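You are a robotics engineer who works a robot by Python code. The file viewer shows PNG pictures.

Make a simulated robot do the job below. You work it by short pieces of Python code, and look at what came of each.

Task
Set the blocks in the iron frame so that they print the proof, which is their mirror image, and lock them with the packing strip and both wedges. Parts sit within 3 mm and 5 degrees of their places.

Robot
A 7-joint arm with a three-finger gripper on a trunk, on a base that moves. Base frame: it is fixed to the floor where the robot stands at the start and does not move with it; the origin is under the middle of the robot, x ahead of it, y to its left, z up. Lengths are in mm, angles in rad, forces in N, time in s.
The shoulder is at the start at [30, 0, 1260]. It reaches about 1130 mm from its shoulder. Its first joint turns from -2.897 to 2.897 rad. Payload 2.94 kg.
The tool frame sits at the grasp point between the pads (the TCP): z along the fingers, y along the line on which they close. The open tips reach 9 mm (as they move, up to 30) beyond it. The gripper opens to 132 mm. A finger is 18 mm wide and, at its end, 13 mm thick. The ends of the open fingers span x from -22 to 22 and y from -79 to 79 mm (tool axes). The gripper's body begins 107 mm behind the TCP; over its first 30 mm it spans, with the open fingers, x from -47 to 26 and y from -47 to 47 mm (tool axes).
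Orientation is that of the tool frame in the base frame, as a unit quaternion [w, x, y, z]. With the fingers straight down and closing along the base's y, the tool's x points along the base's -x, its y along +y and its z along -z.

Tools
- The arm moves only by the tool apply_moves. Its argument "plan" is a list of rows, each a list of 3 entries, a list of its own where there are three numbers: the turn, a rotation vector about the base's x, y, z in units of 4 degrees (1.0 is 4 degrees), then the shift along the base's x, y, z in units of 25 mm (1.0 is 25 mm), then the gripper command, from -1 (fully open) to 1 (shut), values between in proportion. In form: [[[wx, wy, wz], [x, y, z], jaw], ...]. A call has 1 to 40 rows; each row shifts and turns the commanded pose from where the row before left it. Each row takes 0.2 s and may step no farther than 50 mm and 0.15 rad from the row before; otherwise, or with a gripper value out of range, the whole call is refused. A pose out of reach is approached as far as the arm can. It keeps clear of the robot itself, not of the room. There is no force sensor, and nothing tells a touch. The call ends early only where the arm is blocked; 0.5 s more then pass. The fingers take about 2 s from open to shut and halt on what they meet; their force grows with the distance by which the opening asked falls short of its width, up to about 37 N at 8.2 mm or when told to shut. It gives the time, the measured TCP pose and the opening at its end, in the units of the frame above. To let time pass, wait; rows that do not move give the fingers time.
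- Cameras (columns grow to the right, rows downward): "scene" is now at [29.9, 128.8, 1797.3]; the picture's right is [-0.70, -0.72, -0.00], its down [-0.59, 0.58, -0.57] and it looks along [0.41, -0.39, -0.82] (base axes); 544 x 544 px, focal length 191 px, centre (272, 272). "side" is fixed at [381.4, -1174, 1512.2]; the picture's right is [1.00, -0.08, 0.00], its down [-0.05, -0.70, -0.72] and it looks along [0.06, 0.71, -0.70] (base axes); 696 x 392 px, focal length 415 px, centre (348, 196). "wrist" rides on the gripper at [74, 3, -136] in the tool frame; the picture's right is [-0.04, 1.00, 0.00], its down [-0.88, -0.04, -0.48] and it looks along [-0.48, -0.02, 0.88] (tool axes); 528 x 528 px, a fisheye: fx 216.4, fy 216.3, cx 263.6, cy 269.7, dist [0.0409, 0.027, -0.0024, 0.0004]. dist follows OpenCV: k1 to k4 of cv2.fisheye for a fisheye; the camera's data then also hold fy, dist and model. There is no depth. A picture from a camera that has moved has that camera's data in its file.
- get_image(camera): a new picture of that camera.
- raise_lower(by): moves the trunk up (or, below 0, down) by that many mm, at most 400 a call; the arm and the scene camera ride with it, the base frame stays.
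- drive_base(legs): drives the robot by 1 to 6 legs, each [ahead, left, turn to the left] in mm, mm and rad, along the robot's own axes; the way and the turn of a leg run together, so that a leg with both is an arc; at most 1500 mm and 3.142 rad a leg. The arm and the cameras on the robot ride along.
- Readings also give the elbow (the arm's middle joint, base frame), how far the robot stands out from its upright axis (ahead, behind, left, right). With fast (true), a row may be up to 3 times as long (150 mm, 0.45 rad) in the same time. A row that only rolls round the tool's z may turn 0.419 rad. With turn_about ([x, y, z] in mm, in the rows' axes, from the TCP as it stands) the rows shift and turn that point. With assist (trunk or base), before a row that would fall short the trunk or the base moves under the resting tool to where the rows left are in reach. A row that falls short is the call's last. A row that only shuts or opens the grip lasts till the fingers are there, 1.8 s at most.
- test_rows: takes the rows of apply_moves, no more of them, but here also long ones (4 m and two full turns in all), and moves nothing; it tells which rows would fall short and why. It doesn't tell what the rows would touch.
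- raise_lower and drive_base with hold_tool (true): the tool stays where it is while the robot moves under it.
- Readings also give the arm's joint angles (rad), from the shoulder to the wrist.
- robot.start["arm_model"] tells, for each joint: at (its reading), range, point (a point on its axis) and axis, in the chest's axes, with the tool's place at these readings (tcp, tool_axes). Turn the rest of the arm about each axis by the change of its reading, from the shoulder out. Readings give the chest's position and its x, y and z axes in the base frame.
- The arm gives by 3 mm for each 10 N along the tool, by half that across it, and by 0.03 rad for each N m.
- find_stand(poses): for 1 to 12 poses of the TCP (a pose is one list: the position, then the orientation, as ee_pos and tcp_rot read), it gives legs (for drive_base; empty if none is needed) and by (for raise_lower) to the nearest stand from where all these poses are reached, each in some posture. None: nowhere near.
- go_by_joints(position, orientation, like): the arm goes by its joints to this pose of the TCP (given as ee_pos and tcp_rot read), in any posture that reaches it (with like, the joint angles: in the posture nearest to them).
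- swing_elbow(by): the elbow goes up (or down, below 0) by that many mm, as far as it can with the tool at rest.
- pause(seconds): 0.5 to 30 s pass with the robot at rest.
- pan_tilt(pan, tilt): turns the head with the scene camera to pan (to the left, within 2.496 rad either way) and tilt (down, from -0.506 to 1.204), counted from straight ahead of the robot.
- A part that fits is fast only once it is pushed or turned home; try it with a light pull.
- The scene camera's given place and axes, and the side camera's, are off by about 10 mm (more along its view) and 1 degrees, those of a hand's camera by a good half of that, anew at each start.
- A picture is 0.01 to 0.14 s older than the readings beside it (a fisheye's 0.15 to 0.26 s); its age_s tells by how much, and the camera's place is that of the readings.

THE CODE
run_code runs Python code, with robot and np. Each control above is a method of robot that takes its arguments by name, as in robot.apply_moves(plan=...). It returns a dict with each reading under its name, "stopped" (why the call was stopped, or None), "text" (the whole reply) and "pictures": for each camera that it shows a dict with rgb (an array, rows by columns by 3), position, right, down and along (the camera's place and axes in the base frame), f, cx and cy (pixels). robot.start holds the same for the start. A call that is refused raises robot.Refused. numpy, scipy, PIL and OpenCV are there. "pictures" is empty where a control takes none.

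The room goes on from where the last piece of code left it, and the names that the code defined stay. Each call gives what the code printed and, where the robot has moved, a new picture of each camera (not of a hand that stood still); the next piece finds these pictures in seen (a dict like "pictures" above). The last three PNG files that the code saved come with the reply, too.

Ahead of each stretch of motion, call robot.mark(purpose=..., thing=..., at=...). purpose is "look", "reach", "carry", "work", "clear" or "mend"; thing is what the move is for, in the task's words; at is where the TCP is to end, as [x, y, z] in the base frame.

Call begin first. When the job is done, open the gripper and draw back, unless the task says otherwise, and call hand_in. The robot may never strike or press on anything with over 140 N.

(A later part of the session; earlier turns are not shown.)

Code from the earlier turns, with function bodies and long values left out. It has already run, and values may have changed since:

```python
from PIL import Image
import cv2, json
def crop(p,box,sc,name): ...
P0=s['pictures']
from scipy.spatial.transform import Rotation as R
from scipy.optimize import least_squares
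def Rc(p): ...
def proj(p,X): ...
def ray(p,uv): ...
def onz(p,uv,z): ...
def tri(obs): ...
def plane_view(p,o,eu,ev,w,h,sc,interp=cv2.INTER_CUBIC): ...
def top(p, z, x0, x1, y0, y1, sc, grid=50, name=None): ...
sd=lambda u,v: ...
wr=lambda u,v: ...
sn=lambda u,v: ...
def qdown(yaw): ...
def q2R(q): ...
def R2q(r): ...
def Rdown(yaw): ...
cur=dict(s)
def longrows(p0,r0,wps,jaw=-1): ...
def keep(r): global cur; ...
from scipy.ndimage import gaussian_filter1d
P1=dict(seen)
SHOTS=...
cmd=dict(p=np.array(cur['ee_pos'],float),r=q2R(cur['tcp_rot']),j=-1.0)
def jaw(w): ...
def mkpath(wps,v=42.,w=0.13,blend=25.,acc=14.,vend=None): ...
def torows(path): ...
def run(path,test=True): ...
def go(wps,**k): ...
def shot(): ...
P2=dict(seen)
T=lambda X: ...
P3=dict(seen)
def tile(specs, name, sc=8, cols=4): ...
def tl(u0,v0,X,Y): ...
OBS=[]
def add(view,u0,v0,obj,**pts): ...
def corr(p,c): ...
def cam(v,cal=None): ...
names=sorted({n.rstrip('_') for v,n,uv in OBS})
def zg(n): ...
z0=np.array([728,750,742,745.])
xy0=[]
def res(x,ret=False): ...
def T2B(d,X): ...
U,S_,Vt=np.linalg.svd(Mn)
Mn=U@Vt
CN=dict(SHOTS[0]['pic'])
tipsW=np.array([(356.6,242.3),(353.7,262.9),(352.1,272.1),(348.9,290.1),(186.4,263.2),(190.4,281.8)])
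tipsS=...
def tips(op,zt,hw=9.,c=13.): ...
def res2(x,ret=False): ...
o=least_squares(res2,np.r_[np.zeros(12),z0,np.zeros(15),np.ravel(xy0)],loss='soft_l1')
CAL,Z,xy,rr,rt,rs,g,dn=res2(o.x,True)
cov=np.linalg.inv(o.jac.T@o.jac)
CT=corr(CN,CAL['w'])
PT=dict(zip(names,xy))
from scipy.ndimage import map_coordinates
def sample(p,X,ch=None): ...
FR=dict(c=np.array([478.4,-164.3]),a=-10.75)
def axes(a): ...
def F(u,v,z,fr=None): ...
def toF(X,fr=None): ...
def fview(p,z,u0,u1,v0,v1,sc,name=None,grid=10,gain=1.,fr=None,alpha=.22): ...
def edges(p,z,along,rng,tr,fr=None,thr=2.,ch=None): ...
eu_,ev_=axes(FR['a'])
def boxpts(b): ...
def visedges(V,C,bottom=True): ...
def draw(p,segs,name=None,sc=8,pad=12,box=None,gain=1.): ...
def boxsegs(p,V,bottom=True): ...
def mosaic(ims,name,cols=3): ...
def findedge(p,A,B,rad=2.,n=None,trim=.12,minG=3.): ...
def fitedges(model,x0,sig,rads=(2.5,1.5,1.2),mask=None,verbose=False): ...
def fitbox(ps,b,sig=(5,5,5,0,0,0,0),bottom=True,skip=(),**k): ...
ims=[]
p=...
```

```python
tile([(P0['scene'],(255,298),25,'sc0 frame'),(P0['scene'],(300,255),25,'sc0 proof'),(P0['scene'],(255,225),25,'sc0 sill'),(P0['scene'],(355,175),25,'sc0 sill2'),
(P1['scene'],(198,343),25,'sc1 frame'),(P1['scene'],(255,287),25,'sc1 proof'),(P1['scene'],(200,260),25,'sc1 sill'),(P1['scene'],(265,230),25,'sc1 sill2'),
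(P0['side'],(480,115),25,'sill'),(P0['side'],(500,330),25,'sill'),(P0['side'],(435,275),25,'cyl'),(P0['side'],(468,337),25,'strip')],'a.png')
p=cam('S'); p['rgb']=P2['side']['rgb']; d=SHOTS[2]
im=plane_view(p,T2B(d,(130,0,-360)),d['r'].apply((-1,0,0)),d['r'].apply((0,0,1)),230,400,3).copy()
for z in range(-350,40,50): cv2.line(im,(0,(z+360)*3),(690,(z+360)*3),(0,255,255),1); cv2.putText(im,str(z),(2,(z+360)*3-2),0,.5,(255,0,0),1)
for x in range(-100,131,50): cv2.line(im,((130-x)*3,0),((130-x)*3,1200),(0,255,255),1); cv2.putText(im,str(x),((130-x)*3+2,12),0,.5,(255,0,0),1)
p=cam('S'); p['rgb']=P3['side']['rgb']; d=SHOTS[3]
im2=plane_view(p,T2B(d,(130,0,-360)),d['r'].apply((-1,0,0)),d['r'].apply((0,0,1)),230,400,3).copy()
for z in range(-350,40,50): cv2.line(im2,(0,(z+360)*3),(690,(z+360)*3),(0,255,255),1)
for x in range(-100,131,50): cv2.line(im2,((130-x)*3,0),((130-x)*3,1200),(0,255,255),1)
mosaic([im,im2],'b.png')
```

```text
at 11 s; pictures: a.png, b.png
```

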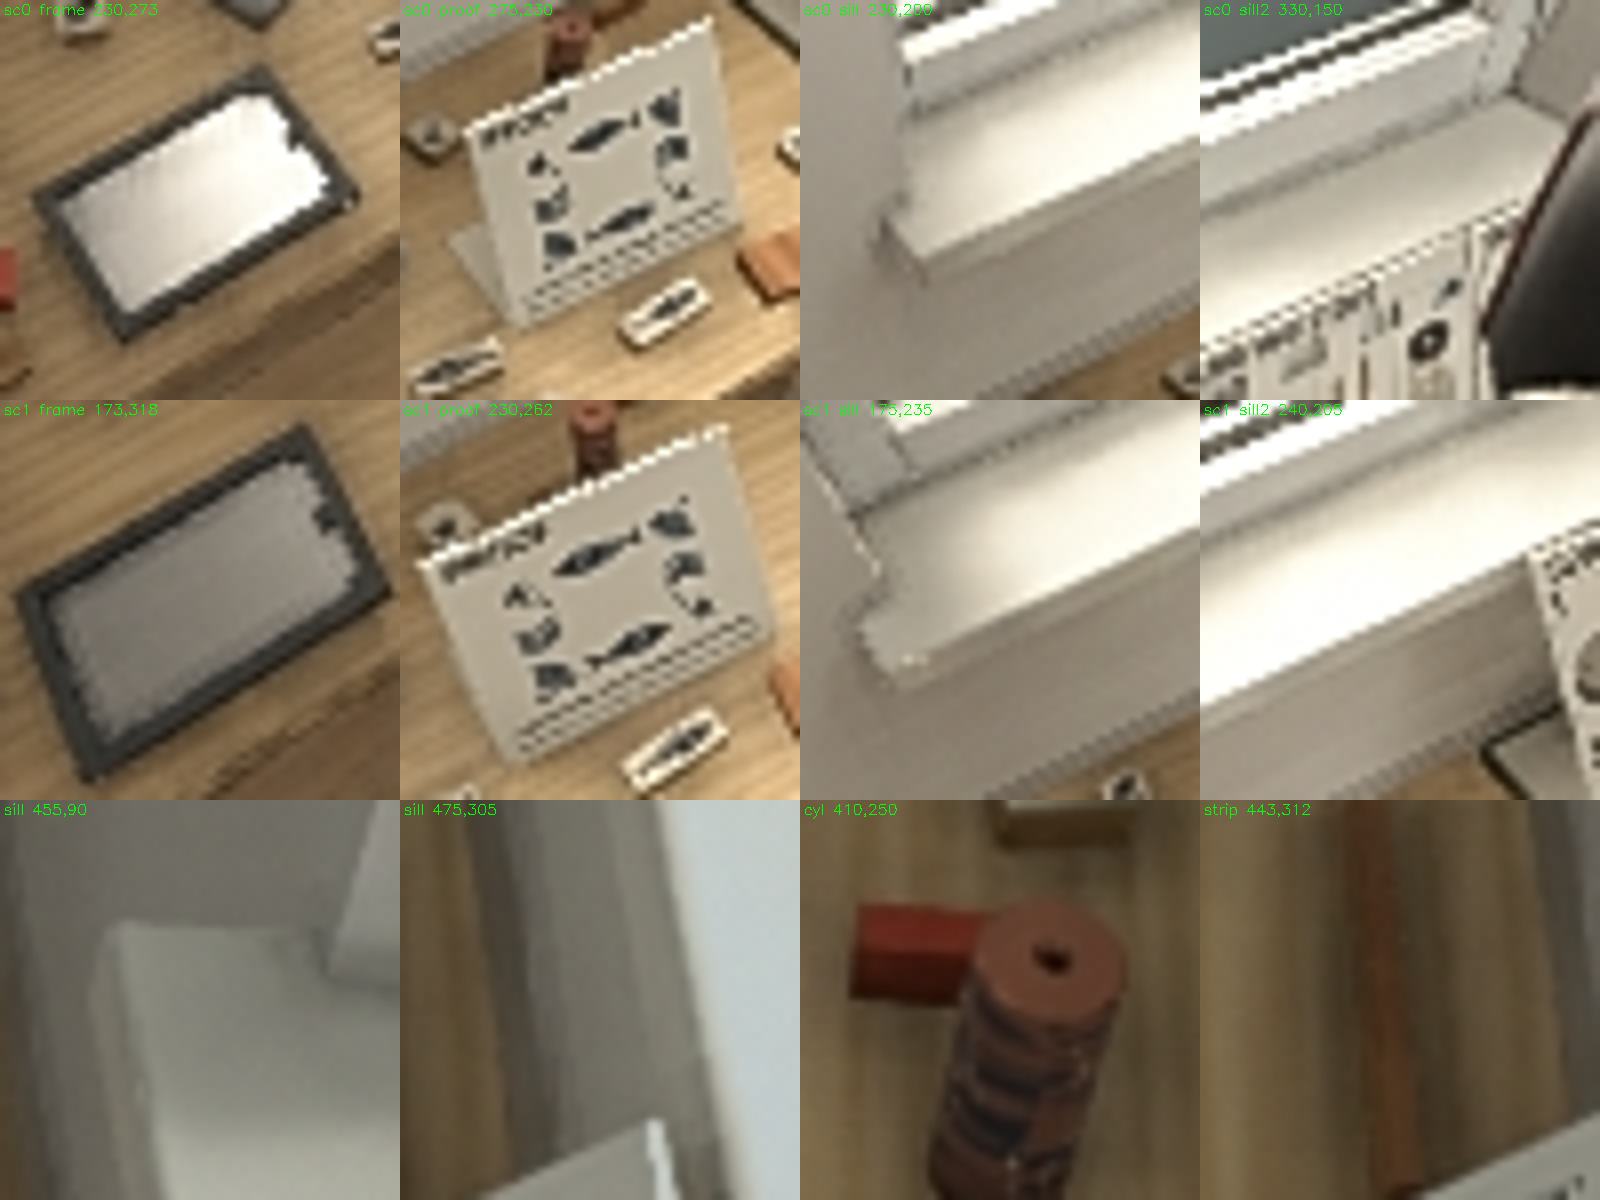

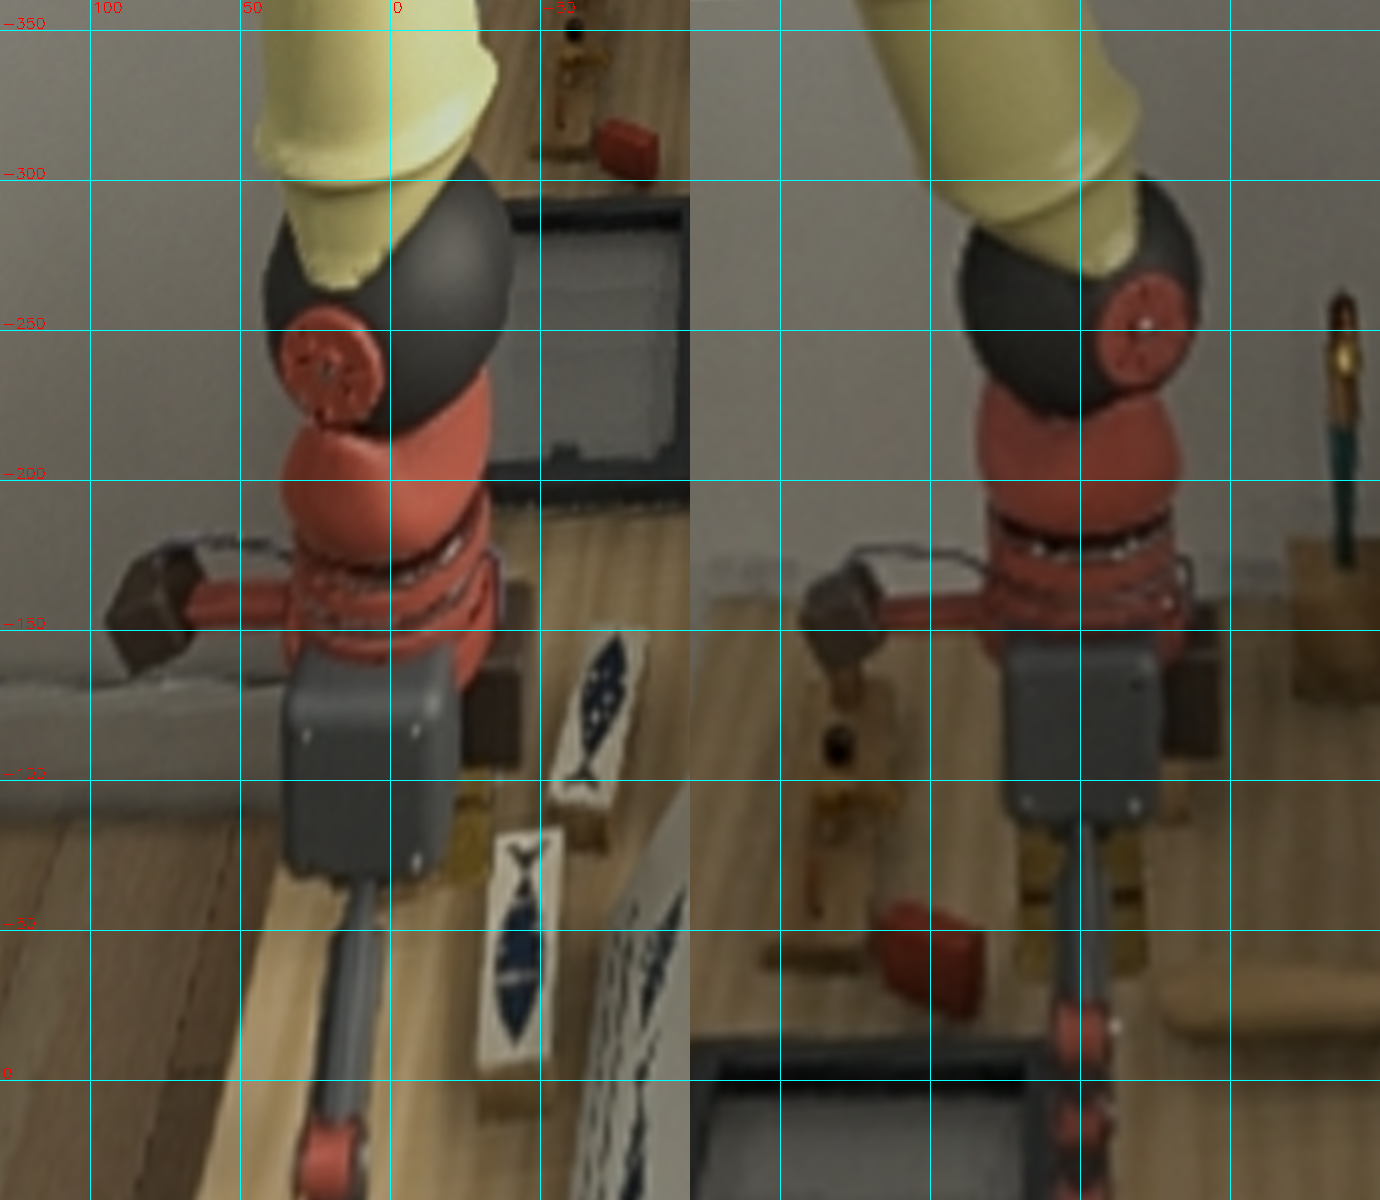

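```python
Sd=cam('S')
cardTL,e=tri([(Sd,sd(597,476)[1]),(cam(0),wr(594,618)[1])]);print(cardTL,e)
cardTR,e=tri([(Sd,sd(551,822)[1]),(cam(0),wr(214,555)[1])]);print(cardTR,e)
cardBR,e=tri([(Sd,sd(358,978)[1]),(cam(0),wr(282,283)[1])]);print(cardBR,e)
fc={k:np.r_[PT['fr.'+k],737.5] for k in ['NL','FL','FR','NR']}
so=[(0,fc['FL'],tl(230,273,33,196)),(0,fc['FR'],tl(230,273,260,65)),(0,fc['NR'],tl(230,273,359,191)),(0,fc['NL'],tl(230,273,122,339)),
(0,cardTL,tl(275,230,463,132)),(0,cardTR,tl(275,230,711,18)),(0,cardBR,tl(275,230,745,228)),
(1,fc['FL'],tl(173,318,14,594)),(1,fc['FR'],tl(173,318,303,420)),(1,fc['NR'],tl(173,318,394,587)),(1,fc['NL'],tl(173,318,84,782)),
(1,cardTL,tl(230,262,416,563)),(1,cardTR,tl(230,262,724,424)),(1,cardBR,tl(230,262,780,636)),
(0,np.array([667.5,-207.3,740.7]),sn(480,443)[1]),(0,np.array([404.2,-795.7,740.7]),sn(997,286)[1])]
SC=[P0['scene'],P1['scene']]
k6=np.array([.01,.01,.01,1,1,1])
o=least_squares(lambda x:np.r_[np.ravel([proj(corr(SC[i],x*k6),X)-uv for i,X,uv in so])/.4,x[:3]/1.7,x[3:]/12],np.zeros(6),loss='soft_l1')
CAL['h']=o.x*k6; print(CAL['h'],(o.fun[:-6]*.4).std())
H0,H1=[corr(c,CAL['h']) for c in SC]
def rep(n,obs):
    X,e=tri(obs); print(n,X.round(1),'frame uv',toF(X).round(1),e); return X
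sill=rep('sill top corner',[(Sd,tl(455,90,118,922)),(H0,tl(230,200,926,262)),(H1,tl(175,235,897,662))])
rep('sill bot corner',[(Sd,tl(455,90,90,985)),(H0,tl(230,200,926,287)),(H1,tl(175,235,898,692))])
rep('sill wall corner',[(H0,tl(230,200,886,212)),(H1,tl(175,235,860,615))])
rep('reveal corner',[(Sd,tl(455,90,328,975)),(H1,tl(175,235,882,590))])
print('sill edge',toF(onz(Sd,tl(475,305,655,810),sill[2])),toF(onz(Sd,tl(475,305,730,1190),sill[2])),toF(onz(H1,tl(240,205,1205,700),sill[2])))
cyl=rep('cyl top',[(Sd,tl(410,250,1050,958)),(H0,tl(275,230,572,28)),(H1,tl(230,262,593,413))])
print('cyl bottom front',onz(Sd,sd(738,975)[1],720.5))
print('table back',toF(onz(Sd,sd(808,100)[1],720.5)),toF(onz(Sd,sd(950,1130)[1],720.5)))
print('poster top left',onz(Sd,tl(475,305,655,1120),1000),tri([(Sd,tl(475,305,655,1120)),(H1,tl(240,205,1530,545))]))
for n,uv in dict(waveA=sd(781,389),waveB=sd(796,582),star2=sd(768,735),strip0=sd(854,997),strip1=sd(874,1200)).items():
    X=onz(Sd,uv[1],740.7); print(n,X.round(1),toF(X).round(1))
print('card',toF(cardTL),toF(cardTR))
top(Sd,740.7,520,800,-880,-380,3,'' or 50,'a.png') if False else top(Sd,740.7,520,800,-880,-380,3,name='a.png')
```

```text
[ 552.1773 -486.6652  887.3128] [array([ 0.1, -0.2]), array([-0.1, -0.2])]
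[ 490.4151 -718.5892  887.265 ] [array([ 0.3, -0.5]), array([-0.2, -0.4])]
[ 400.9033 -693.935   723.6233] [array([ 0.2, -0.2]), array([-0.1, -0.2])]
[ 0.0135 -0.0025 -0.008   6.1612  1.1413  0.7074] 0.37480802668486357
sill top corner [ 734.6 -349.2  979.4] frame uv [133.3 285.9 979.4] [array([-0.4,  0.9]), array([ 0.1, -0.8]), array([-0.4,  0.7])]
sill bot corner [ 733.6 -342.5  955.4] frame uv [126.9 283.7 955.4] [array([-0.2,  0.2]), array([-0.2, -0.4]), array([0.1, 0.3])]
sill wall corner [ 788.8 -355.7  981.2] frame uv [129.6 340.4 981.2] [array([0.1, 0.2]), array([-0.2, -0.3])]
reveal corner [ 791.4 -377.   980.9] frame uv [150.1 346.8 980.9] [array([ 1.1, -0.8]), array([0.4, 0.4])]
sill edge [665.1206 283.4374 979.4273] [735.9445 283.7185 979.4273] [454.7117 288.1829 979.4273]
cyl top [ 608.1 -689.5  817.7] frame uv [491.3 225.1 817.7] [array([-0. ,  0.1]), array([ 0., -0.]), array([-0.1,  0. ])]
cyl bottom front [ 604.336  -708.3988  720.5   ]
table back [-431.0253  333.5334  720.5   ] [588.3074 326.4011 720.5   ]
poster top left [ 602.9871 -937.2405 1000.    ] (array([ 608.3268, -933.9214,  995.55  ]), [array([ 2.2, -1.2]), array([0.4, 0.4])])
waveA [ 743.8 -245.4  740.7] [ 29.6 275.5 740.7]
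waveB [ 703.5 -440.3  740.7] [228.6 272.3 740.7]
star2 [ 654.  -563.3  740.7] [358.7 246.7 740.7]
strip0 [ 655.5 -738.   740.7] [530.  280.7 740.7]
strip1 [ 634.4 -843.8  740.7] [638.  279.8 740.7]
card [302.3966 132.3114 887.3128] [541.7706 114.8925 887.265 ]
at 11 s; pictures: a.png
```

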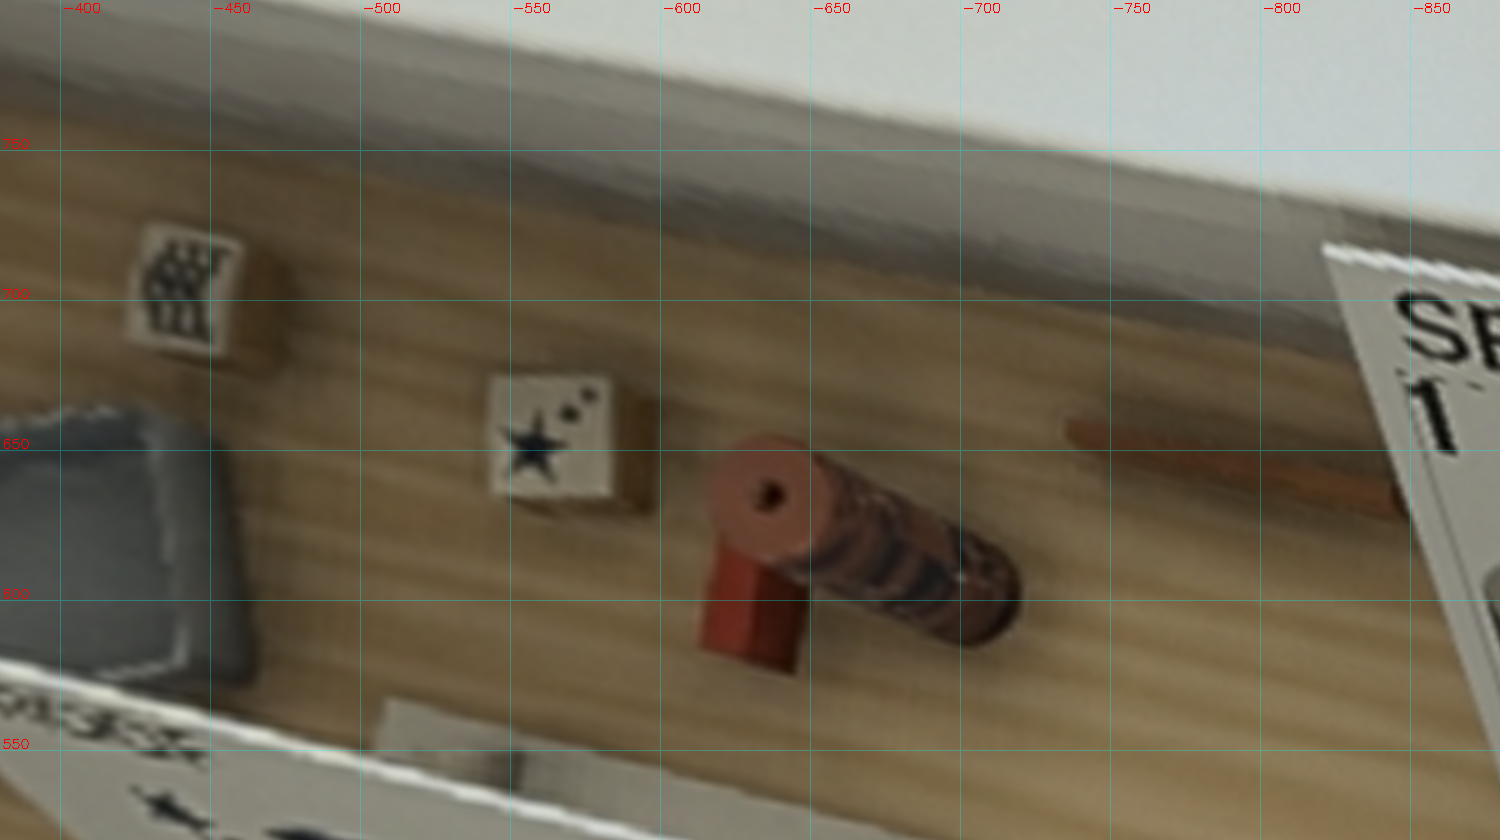

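```python
def toolpose(pic):
    Rm=Rc(pic).T@Rc(CN); return np.asarray(pic['position'])-Rm@CN['position'],R.from_matrix(Rm)
OFF=dict(p=np.zeros(3),r=R.identity())
def shot(upd=True):
    r=robot.get_image(camera='wrist'); pic=r['pictures']['wrist']; p,rr=toolpose(pic)
    d=dict(pic=pic,p=p,r=rr,op=cur['opening'],ee=np.array(cur['ee_pos']),cmd=dict(cmd)); SHOTS.append(d)
    e=p-cmd['p']; er=rr*cmd['r'].inv()
    if upd: OFF['p'],OFF['r']=e,er
    print('shot',len(SHOTS)-1,'tcp',p.round(2),'F',toF(p).round(2),'off',e.round(2),er.as_rotvec(degrees=True).round(2),'ee-cam',(d['ee']-p).round(1)); return len(SHOTS)-1
for d in SHOTS: d['ee']=d['p']; d['p'],d['r']=toolpose(d['pic'])
OFF['p']=SHOTS[3]['p']-cmd['p']; print(OFF)
def W_(p,r=None,w=None):
    """wanted true pose -> commanded waypoint"""
    return (np.array(p,float)-OFF['p'],None if r is None else OFF['r'].inv()*r,None if w is None else jaw(w))
def run(path,test=False):
    while path:
        part,path=path[:40],path[40:]
        rows=torows(part)
        t=robot.test_rows(plan=rows)['text']
        if 'every row is in reach' not in t: print('TEST:',t); raise RuntimeError('out of reach')
        r=keep(robot.apply_moves(plan=rows))
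        cmd['p'],cmd['r'],cmd['j']=part[-1]
        if r['stopped']: print(r['text']); raise RuntimeError('stopped')
    return r
ZT=740.7
robot.mark(purpose='reach',thing='shell block',at=[667.5,-207.3,765])
go([W_((667.5,-207.3,790),Rdown(-32),54)],v=25)
i=shot(); p=cam(i)
b=fitbox([p],[667.5,-207.3,-32,39.7,39.7,ZT,20.5],(5,5,5,0,0,0,0),bottom=False,verbose=True); print(b)
draw(p,boxsegs(p,boxpts(b)),'a.png',sc=7,box=(180,170,350,330))
```

```text
{'p': array([-1.0793, -2.8542,  1.6051]), 'r': Rotation.from_matrix(array([[1., 0., 0.],
                            [0., 1., 0.],
                            [0., 0., 1.]]))}
None t 12.9 [667.4, -208.2, 788.5] [0.0, 0.275, 0.962, 0.001] open 53.6 q [-0.278, 0.935, 0.49, 1.129, 0.005, 0.579, 0.829]
shot 4 tcp [ 666.75 -206.21  788.68] F [  5.49 192.56 788.68] off [-1.83 -1.77  0.28] [0.22 0.06 0.14] ee-cam [ 0.6 -2.  -0.2]
   edges [(15, 0.11), (10, 0.22), (13, 0.08), (6, 0.12)]
[ 669.9438 -206.3519  -32.1905   39.7      39.7     740.7      20.5   ]
at 13 s; pictures: scene, wrist, side, a.png
```

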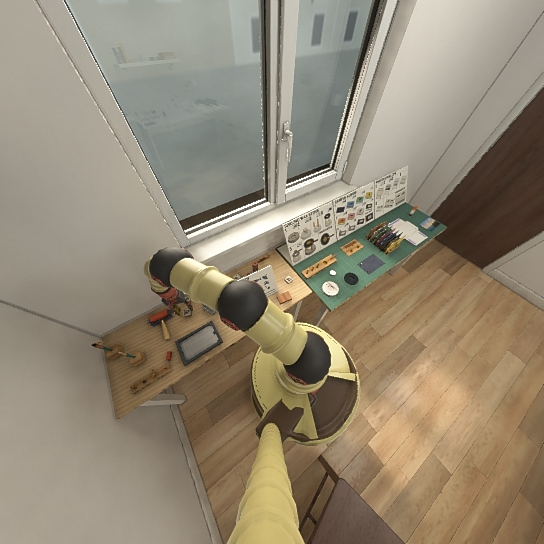

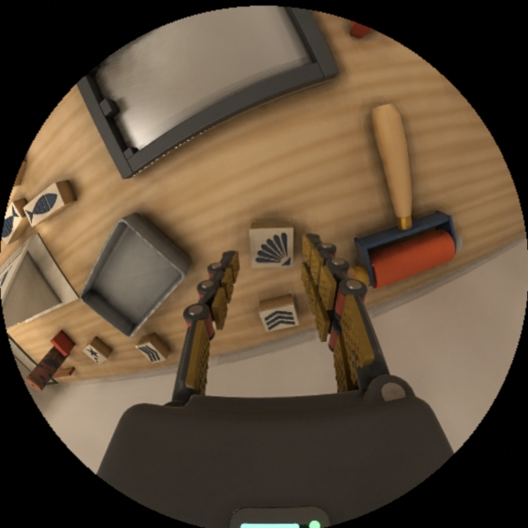

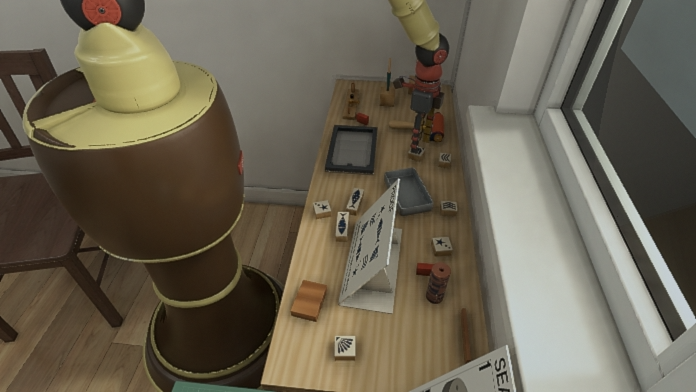

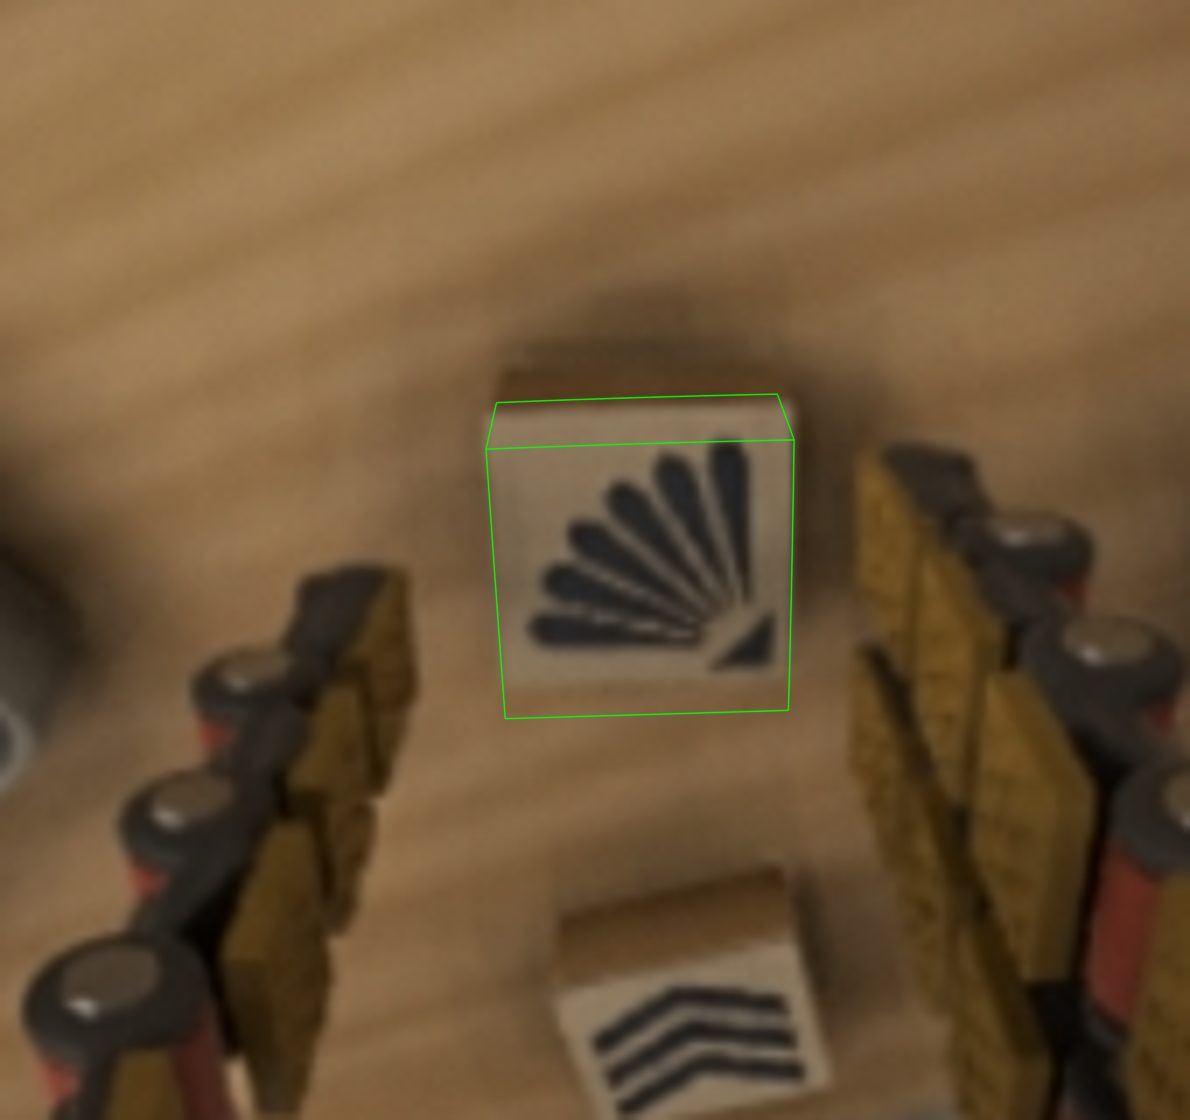

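```python
def coarse(p,b,rng=8,step=1.,angs=(0,),ch=(-.3,0,1.),sign=1):
    """grid search of a bright top face on a darker surround"""
    im=gaussian_filter1d(gaussian_filter1d(p['rgb'].astype(float)@np.array(ch),.6,0),.6,1); best=(-1e9,None)
    t=np.linspace(.1,.9,9)[:,None]
    for da in angs:
        bb=np.array(b,float); bb[2]+=da
        def ring(g):
            c=bb.copy(); c[3]+=g;c[4]+=g; V=boxpts(c); return np.vstack([V[i]+t*(V[(i+1)%4]-V[i]) for i in range(4)])
        Ri,Ro=ring(-2.),ring(2.5)
        D=np.array([(dx,dy,0) for dx in np.arange(-rng,rng+.1,step) for dy in np.arange(-rng,rng+.1,step)])
        f=lambda X:(lambda uv:map_coordinates(im,[uv[...,1],uv[...,0]],order=1,mode='nearest'))(proj(p,X))
        df=sign*(f(Ri[None]+D[:,None])-f(Ro[None]+D[:,None])); sc=np.clip(df,-25,25).mean(1); k=sc.argmax()
        if sc[k]>best[0]: c=bb.copy(); c[:2]+=D[k,:2]; best=(sc[k],c)
    return best[1]
p=cam(4)
b=coarse(p,[667.5,-207.3,-32,39.7,39.7,ZT,20.5]); print(b)
b=fitbox([p],b,(5,5,5,3,3,0,0),bottom=False,verbose=True,rads=(1.5,1.2)); print(b)
ims=[draw(p,boxsegs(p,boxpts(b)),sc=7,pad=8)]
wa=coarse(p,[743.8,-245.4,-18,31.5,39.7,ZT,20.5]); wa=fitbox([p],wa,(5,5,5,3,3,0,0),bottom=False,rads=(1.5,1.2)); print(wa); ims.append(draw(p,boxsegs(p,boxpts(wa)),sc=7,pad=8))
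p=cam(3); wa3=coarse(p,[743.8,-245.4,-18,31.5,39.7,ZT,20.5]); wa3=fitbox([p],wa3,(5,5,5,0,3,0,0),bottom=False,rads=(1.5,1.2)); print(wa3); ims.append(draw(p,boxsegs(p,boxpts(wa3)),sc=7,pad=8))
mosaic(ims,'a.png')
fview(cam(4),737.5,-130,130,-20,100,6,'b.png',gain=1.6)
crop(SHOTS[4]['pic'],(210,220,340,300),10,'c.png')
```

```text
[ 665.5 -203.3  -32.    39.7   39.7  740.7   20.5]
   edges [(15, 0.02), (14, 0.02), (15, 0.02), (17, -0.0)]
[ 665.5388 -203.6019  -32.3008   39.2919   39.4799  740.7      20.5   ]
[ 741.557  -243.4953  -18.3087   31.8176   39.4749  740.7      20.5   ]
[ 743.7692 -247.516   -19.0337   31.5      40.0349  740.7      20.5   ]
at 13 s; pictures: a.png, b.png, c.png
```

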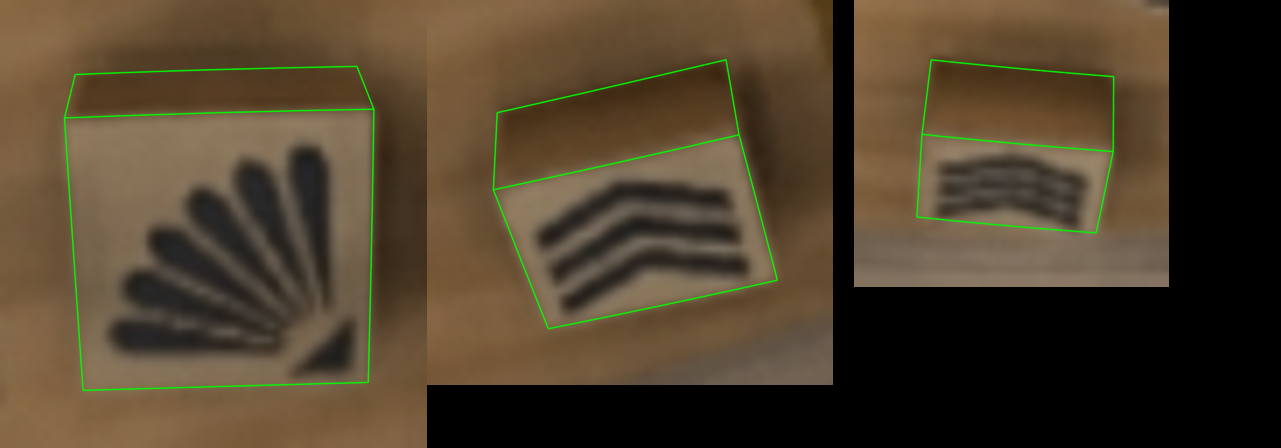

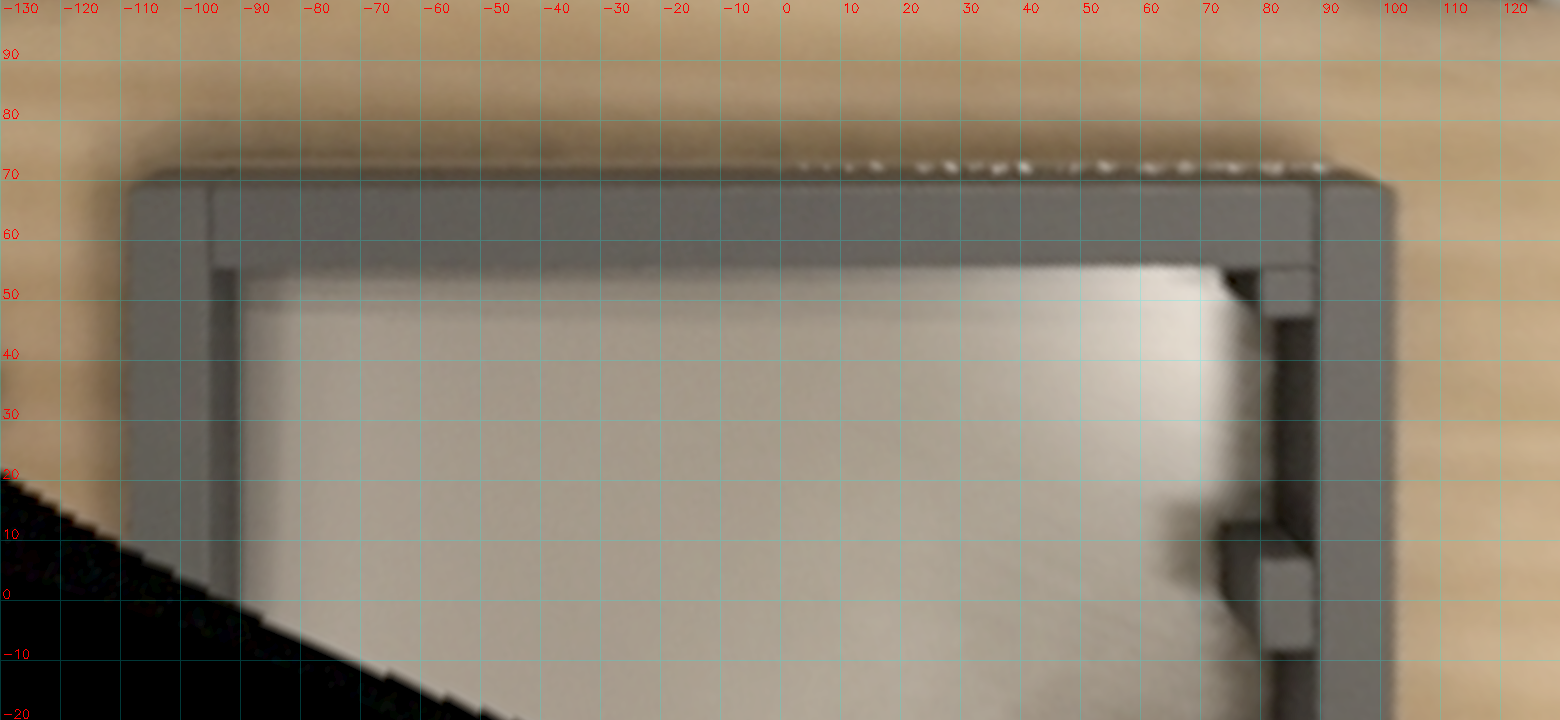

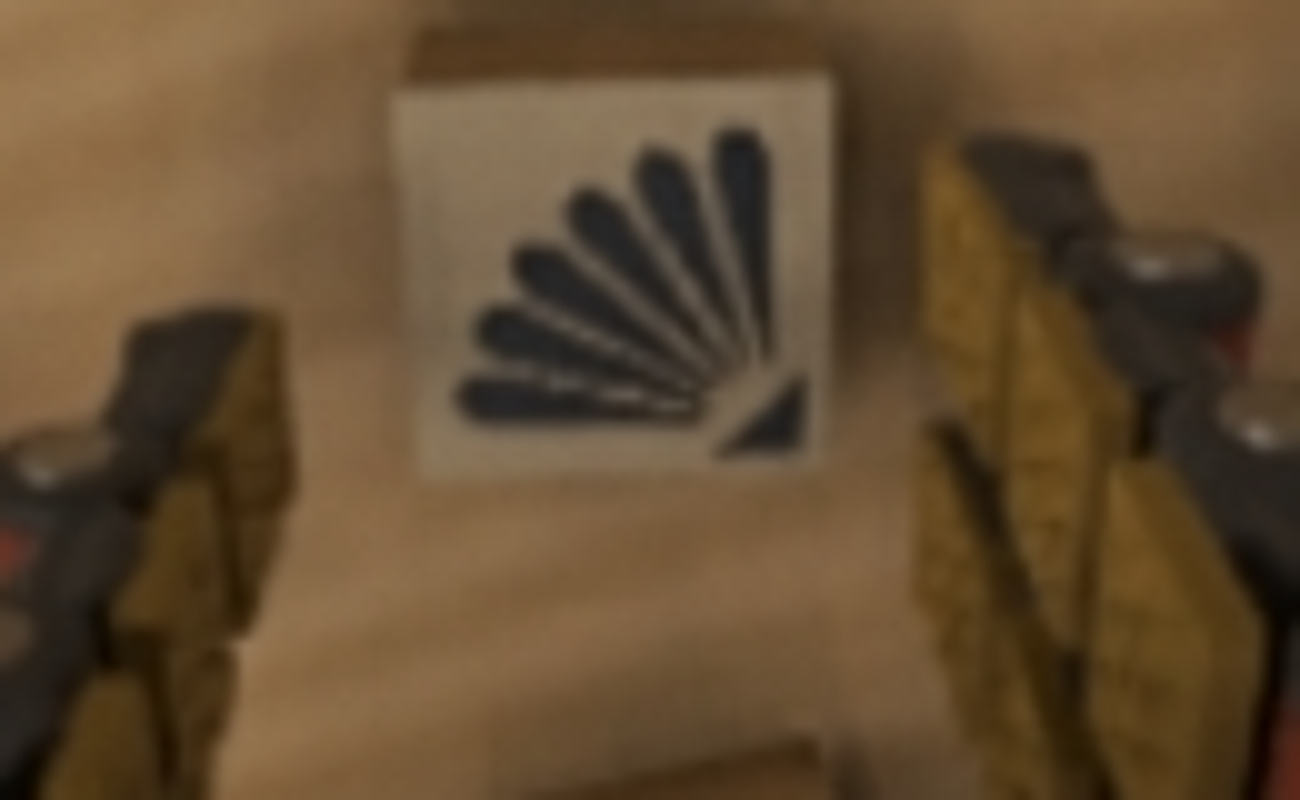

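```python
print(seen['wrist']['position'],SHOTS[4]['pic']['position'],np.abs(seen['wrist']['rgb'].astype(int)-SHOTS[4]['pic']['rgb']).mean())
tw=np.array([(301.8,234.6),(301.8,262),(300.8,279),(238.4,250.8),(239.4,268.6)])
def rt(x): return (proj(CT,tips(x[0],x[1],8.8,12.95)[[0,2,3,4,5]]+[0,x[2],0])-tw).ravel()
o=least_squares(rt,[54,29,0]); print(o.x,o.fun.round(2))
# frame model: half sizes of the opening, wall width, post depth, top z
FM=dict(hu=93.0,hv=56.8,wall=13.7,post=83.5,z=737.5)
def framesegs(fm,fr):
    hu,hv,w,pu,z=fm['hu'],fm['hv'],fm['wall'],fm['post'],fm['z']; S=[]
    def seg(a,b,n,tag):
        a=np.array(a,float);b=np.array(b,float)
        for k in range(n):
            A=a+(b-a)*k/n;B=a+(b-a)*(k+1)/n; S.append((F(A[0],A[1],z,fr),F(B[0],B[1],z,fr),tag))
    seg((-hu,hv),(pu,hv),4,'iF');seg((-hu,-hv),(pu,-hv),4,'iN');seg((-hu,-hv),(-hu,hv),3,'iL')
    seg((hu,8),(hu,48),1,'iR');seg((hu,-8),(hu,-48),1,'iR')
    seg((-hu-w,hv+w),(hu+w,hv+w),4,'oF');seg((-hu-w,-hv-w),(hu+w,-hv-w),4,'oN');seg((-hu-w,-hv-w),(-hu-w,hv+w),3,'oL');seg((hu+w,-hv-w),(hu+w,hv+w),3,'oR')
    seg((pu,-7),(pu,7),1,'post')
    return S
def finger_mask(op,extra=None):
    m=np.zeros((528,528),np.uint8)
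    def poly(X): cv2.fillConvexPoly(m,cv2.convexHull(np.round(proj(CT,np.array(X,float))).astype(np.int32)),1)
    zt=tipz(op)
    for sg,hx in((1,22.5),(-1,9.5)):
        y0=sg*op/2
        poly([(x,y0+sg*t,z) for x in(-hx,hx) for t,z in((0,zt),(13,zt),(0,zt-25),(21,zt-25))])
        poly([(x,y0+sg*t,z) for x in(-hx-2,hx+2) for t,z in((0,zt-20),(21,zt-20),(0,zt-85),(27,zt-85))])
        poly([(x,y,z) for x in(-hx-2,hx+2) for y,z in((y0,zt-75),(y0+sg*27,zt-75),(sg*18,-107),(sg*47,-107))])
    m[392:]=1
    if extra is not None: poly(extra)
    yy,xx=np.mgrid[:528,:528]; m[np.hypot(xx-263.6,yy-269.7)>257]=1
    return cv2.dilate(m,np.ones((5,5),np.uint8))
def tipz(op): return 30-(58-np.sqrt(58**2-((op-43)/2)**2))*21/(58-np.sqrt(58**2-44.6**2))
print([(o_,round(tipz(o_),1)) for o_ in (8,15,28,40,54,80,90,132)])
def maskfn(p,uv):
    m=p.get('mask')
    if m is None: return np.ones(len(uv),bool)
    ij=np.clip(np.round(uv).astype(int),0,527); return m[ij[:,1],ij[:,0]]==0
def nudge(p,d):
    q=dict(p); M=Rc(p)@R.from_rotvec(np.radians(d[3:6])).as_matrix().T; q['right'],q['down'],q['along']=M; q['position']=p['position']+np.array(d[:3]); return q
def prep(i,extra=None):
    p=cam(i); p['mask']=finger_mask(SHOTS[i]['op'],extra)
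    from scipy.ndimage import spline_filter
    p['_f']=(p['rgb'],[spline_filter(p['rgb'][...,c].astype(float)) for c in range(3)]); return p
def usable(p,tag,fm,fr):
    # an outer top edge whose side face shows as a thin sliver is ambiguous
    c=toF(p['position'],fr); h=c[2]-fm['z']
    d={'oF':c[1]-70,'oN':-c[1]-70,'oL':-c[0]-107,'oR':c[0]-107}.get(tag,-1)
    return d<0
def locate(i,d0=(0,0,0,0,0,0),extra=None,tags=None,sig=(3,3,2,.15,.15,.3),rads=(3.5,2,1.2),verbose=True,more=()):
    p=prep(i,extra); S=[(A,B) for A,B,t in framesegs(FM,FR) if usable(p,t,FM,FR) and (tags is None or t in tags)]+list(more)
    def model(x):
        q=nudge(p,x); return [(q,A,B) for A,B in S]
    x=fitedges(model,d0,sig,rads=rads,mask=maskfn,verbose=verbose); return nudge(p,x),x
for i in (3,4):
    q,x=locate(i,(0,-3,0,0,0,0) if i==4 else np.zeros(6),rads=(2,1.5,1.2)); print(i,x.round(2))
im=SHOTS[4]['pic']['rgb'].copy(); im[finger_mask(53.6)>0]//=2; Image.fromarray(im).resize((1056,1056)).save('a.png')
```

```text
[ 605.8 -165.6  925.1] [ 605.8 -165.6  925.1] 8.299259163605754
[53.8616 29.5053  0.069 ] [ 0.53 -0.88 -0.41  0.09 -0.17  0.48 -0.47 -0.28  0.48  0.28]
[(8, np.float64(27.3)), (15, np.float64(28.3)), (28, np.float64(29.5)), (40, np.float64(30.0)), (54, np.float64(29.7)), (80, np.float64(27.0)), (90, np.float64(25.0)), (132, np.float64(9.1))]
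   edges [(16, -0.05), (18, -0.1), (18, 0.1), (17, 0.2), (19, -0.19), (20, 0.1), (20, 0.05), (19, 0.2), (16, 0.0), (16, 0.0), (15, 0.0), (16, -0.3), (17, 0.4), (19, -0.3), (21, -0.1), (21, -0.1), (19, -0.2), (22, 0.1), (25, 0.1), (25, -0.0), (22, -0.0), (20, 0.1), (19, 0.16), (18, 0.13), (19, 0.1), (19, 0.1), (18, -0.1), (6, -0.05)]
3 [ 0.8   0.36  0.06 -0.09  0.2   0.01]
   edges [(12, 0.09), (18, -0.01), (20, -0.0), (18, 0.0), 0, 0, 0, 0, 0, 0, (17, -0.27), (15, 0.1), (8, 0.2), 0, 0, 0, 0, 0, 0, (22, 0.45), (1, -0.01), (17, -0.0), (18, -0.0), (5, 0.5)]
4 [ 0.8   8.27 -0.4  -2.57 -0.14  0.61]
at 13 s; pictures: a.png
```

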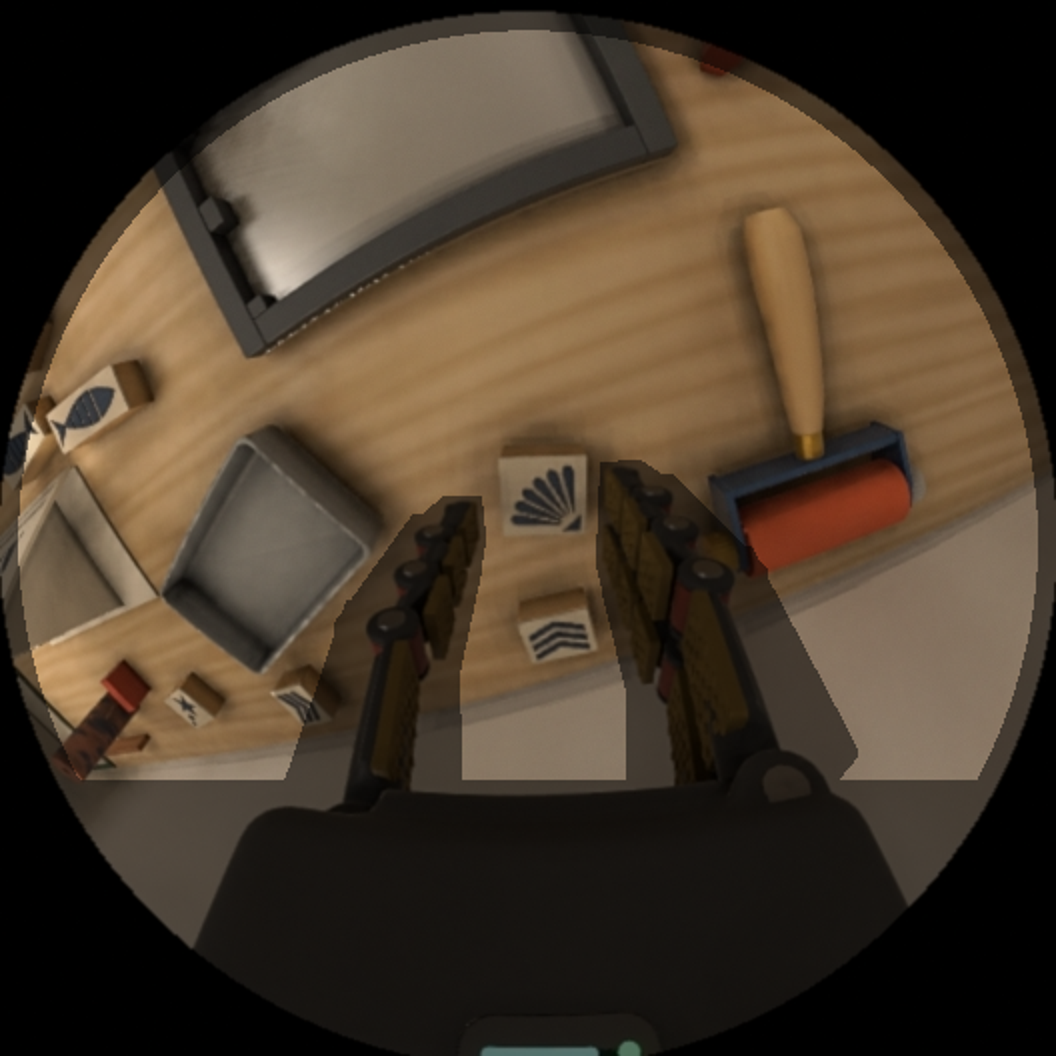

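```python
def fitedges(model,x0,sig,rads=(2.5,1.5,1.2),mask=None,verbose=False,xprior=None):
    x=np.array(x0,float); x0=x.copy() if xprior is None else np.array(xprior,float); sig=np.array(sig,float); fr=sig>0
    for rad in rads:
        M=[]
        for p,A,B in model(x):
            t,uv,nn,st=findedge(p,A,B,rad)
            if mask is not None and len(t): ok=mask(p,uv); t,uv,nn,st=t[ok],uv[ok],nn[ok],st[ok]
            M.append((t,uv,nn,st))
        def rs(y,each=False):
            xx=x.copy(); xx[fr]=y
            r=[((proj(p,A+t[:,None]*(B-A))-uv)*nn).sum(1) if len(t) else np.zeros(0) for (p,A,B),(t,uv,nn,st) in zip(model(xx),M)]
            if each: return r
            c=.3*max(1,rad/1.5)
            r=np.concatenate([np.sign(a)*np.sqrt(np.log1p((a/c)**2))*c/.25*np.minimum(1,m[3]/20)**.5/np.sqrt(max(1,len(a)/4)) for a,m in zip(r,M)])
            return np.r_[r,(y-x0[fr])/sig[fr]]
        o=least_squares(rs,x[fr],x_scale=np.minimum(sig[fr],1),max_nfev=25); x[fr]=o.x
    if verbose: print('   edges',' '.join('%d:%.2f'%(len(r),np.median(r)) if len(r) else '-' for r in rs(x[fr],True)))
    return x
def locate(i,d0=(0,0,0,0,0,0),extra=None,tags=None,sig=(3,3,2,.15,.15,.3),rads=(3.5,2,1.2),verbose=True,more=()):
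    p=prep(i,extra); S=[(A,B) for A,B,t in framesegs(FM,FR) if usable(p,t,FM,FR) and (tags is None or t in tags)]+list(more)
    def model(x):
        q=nudge(p,x); return [(q,A,B) for A,B in S]
    x=fitedges(model,d0,sig,rads=rads,mask=maskfn,verbose=verbose,xprior=np.zeros(6)); return nudge(p,x),x
q,x=locate(4,(0,-3,0,0,0,0),rads=(2,1.5,1.2)); print(x.round(2))
q2,x=locate(4,(0,0,0,0,0,0),rads=(4,3,2,1.5,1.2)); print(x.round(2))
for p in (cam(4),corr(seen['wrist'],CAL['w']),q):
    b=coarse(p,[667.5,-207.3,-32,39.5,39.5,ZT,20.5]); b=fitbox([p],b,(5,5,5,3,3,0,0),bottom=False,rads=(1.5,1.2)); print(b.round(2),p['rgb'].mean(),p['age_s'])
```

```text
edges 13:0.02 17:0.01 20:0.01 18:0.00 - - - - - 1:0.01 17:0.01 15:-0.30 8:0.19 - - - - - - 10:0.86 1:0.51 17:0.31 18:0.10 5:0.01
[ 1.51 -2.73  1.44 -0.12  0.01 -0.11]
   edges 6:0.01 15:-0.08 20:-0.01 18:0.01 - - - - - - 17:-0.00 15:-0.28 8:0.21 - - - - - - 10:0.90 1:0.39 17:0.28 18:0.09 5:0.05
[ 1.54 -2.76  1.44 -0.11  0.02 -0.1 ]
[ 665.53 -203.6   -32.24   39.27   39.48  740.7    20.5 ] 67.26785492232935 0.236
[ 665.54 -203.57  -32.26   39.27   39.45  740.7    20.5 ] 75.48467750420875 0.236
[ 667.48 -207.16  -32.37   39.59   39.82  740.7    20.5 ] 67.26785492232935 0.236
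at 13 s; pictures: none, as the robot has not moved
```

```python
def true_tool(q):
    Rm=Rc(q).T@Rc(CT); return q['position']-Rm@CT['position'],R.from_matrix(Rm)
def setoff(q,rot=True):
    p,r=true_tool(q); OFF['p']=p-cmd['p']
    if rot: OFF['r']=r*cmd['r'].inv()
    print('true tcp',p.round(2),'F',toF(p).round(2),'off',OFF['p'].round(2),OFF['r'].as_rotvec(degrees=True).round(2))
def grip(w):
    cmd['j']=jaw(w); r=keep(robot.apply_moves(plan=[[[0,0,0],[0,0,0],cmd['j']]])); return r
setoff(q)
B0=b.copy()
go([W_((b[0],b[1],ZT+25),Rdown(b[2]))],v=14,acc=8)
grip(36)
```

```text
true tcp [ 668.17 -209.35  790.2 ] F [  8.32 194.54 790.2 ] off [-0.41 -4.91  1.8 ] [0.1  0.06 0.03]
None t 14.0 [665.7, -204.2, 764.1] [0.0, 0.279, 0.96, 0.0] open 53.6 q [-0.281, 0.984, 0.49, 1.098, 0.002, 0.562, 0.843]
None t 15.0 [665.6, -206.1, 764.5] [0.0, 0.279, 0.96, -0.001] open 39.7 q [-0.281, 0.984, 0.49, 1.098, 0.002, 0.564, 0.843]
at 15 s; pictures: scene, wrist, side
```

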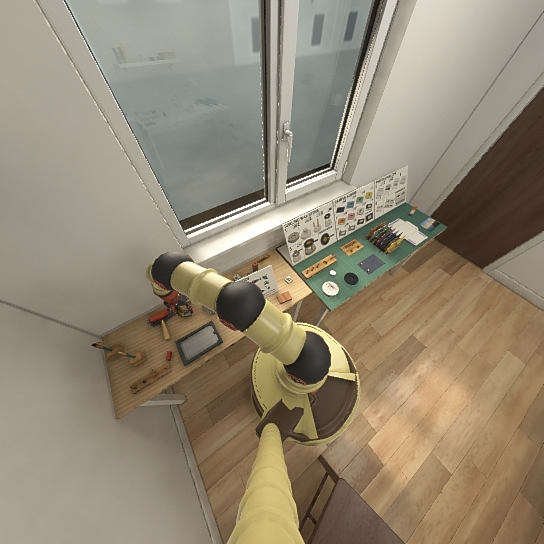

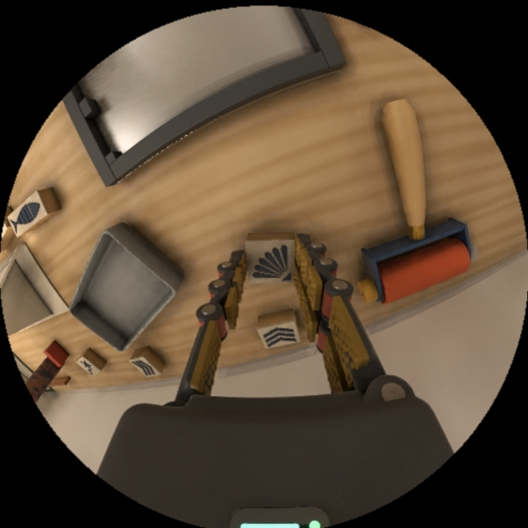

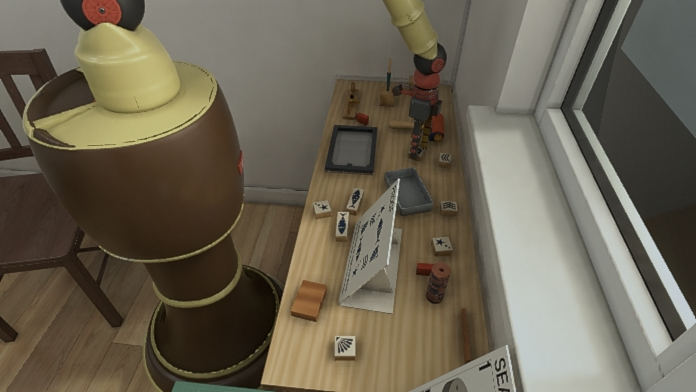

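```python
i=shot(upd=False)
q,x=locate(i,np.r_[cmd['p']+OFF['p']-SHOTS[i]['p'],0,0,0],rads=(3,2,1.2)); print(x.round(2)); p_,r_=true_tool(q); print(p_,p_-cmd['p'])
b=fitbox([q],B0,(5,5,5,0,0,0,0),bottom=False,rads=(1.5,1.2),verbose=True); print(b)
tp=p_+r_.apply(tips(39.7,30,8.8,12.95))
a=draw(q,boxsegs(q,boxpts(b))+[(tp[0],tp[1]),(tp[2],tp[3]),(tp[4],tp[5])],sc=9,box=(225,220,315,310),gain=1.6)
c=draw(q,[(tp[0],tp[0])],sc=9,box=(225,220,315,310),gain=1.6)
mosaic([a,c],'a.png')
```

```text
shot 5 tcp [ 666.41 -203.37  764.78] F [  2.77 191.7  764.78] off [-1.48 -1.13  0.88] [0.14 0.06 0.15] ee-cam [-0.8 -2.7 -0.3]
   edges 23:-1.87 16:-2.03 23:0.02 19:0.00 - - - - - - 13:-0.09 17:-0.38 1:0.21 - - - - - - 16:0.38 - 15:0.24 20:0.04 5:0.04
[ 0.85 -2.9   0.38 -0.15  0.09 -0.15]
[ 666.9412 -206.7969  765.1611] [-0.9483 -4.55    1.266 ]
   edges 15:0.25 15:-0.01 14:0.40 19:-0.02
[ 667.2969 -207.2689  -32.4353   39.5949   39.8211  740.7      20.5   ]
at 15 s; pictures: a.png
```

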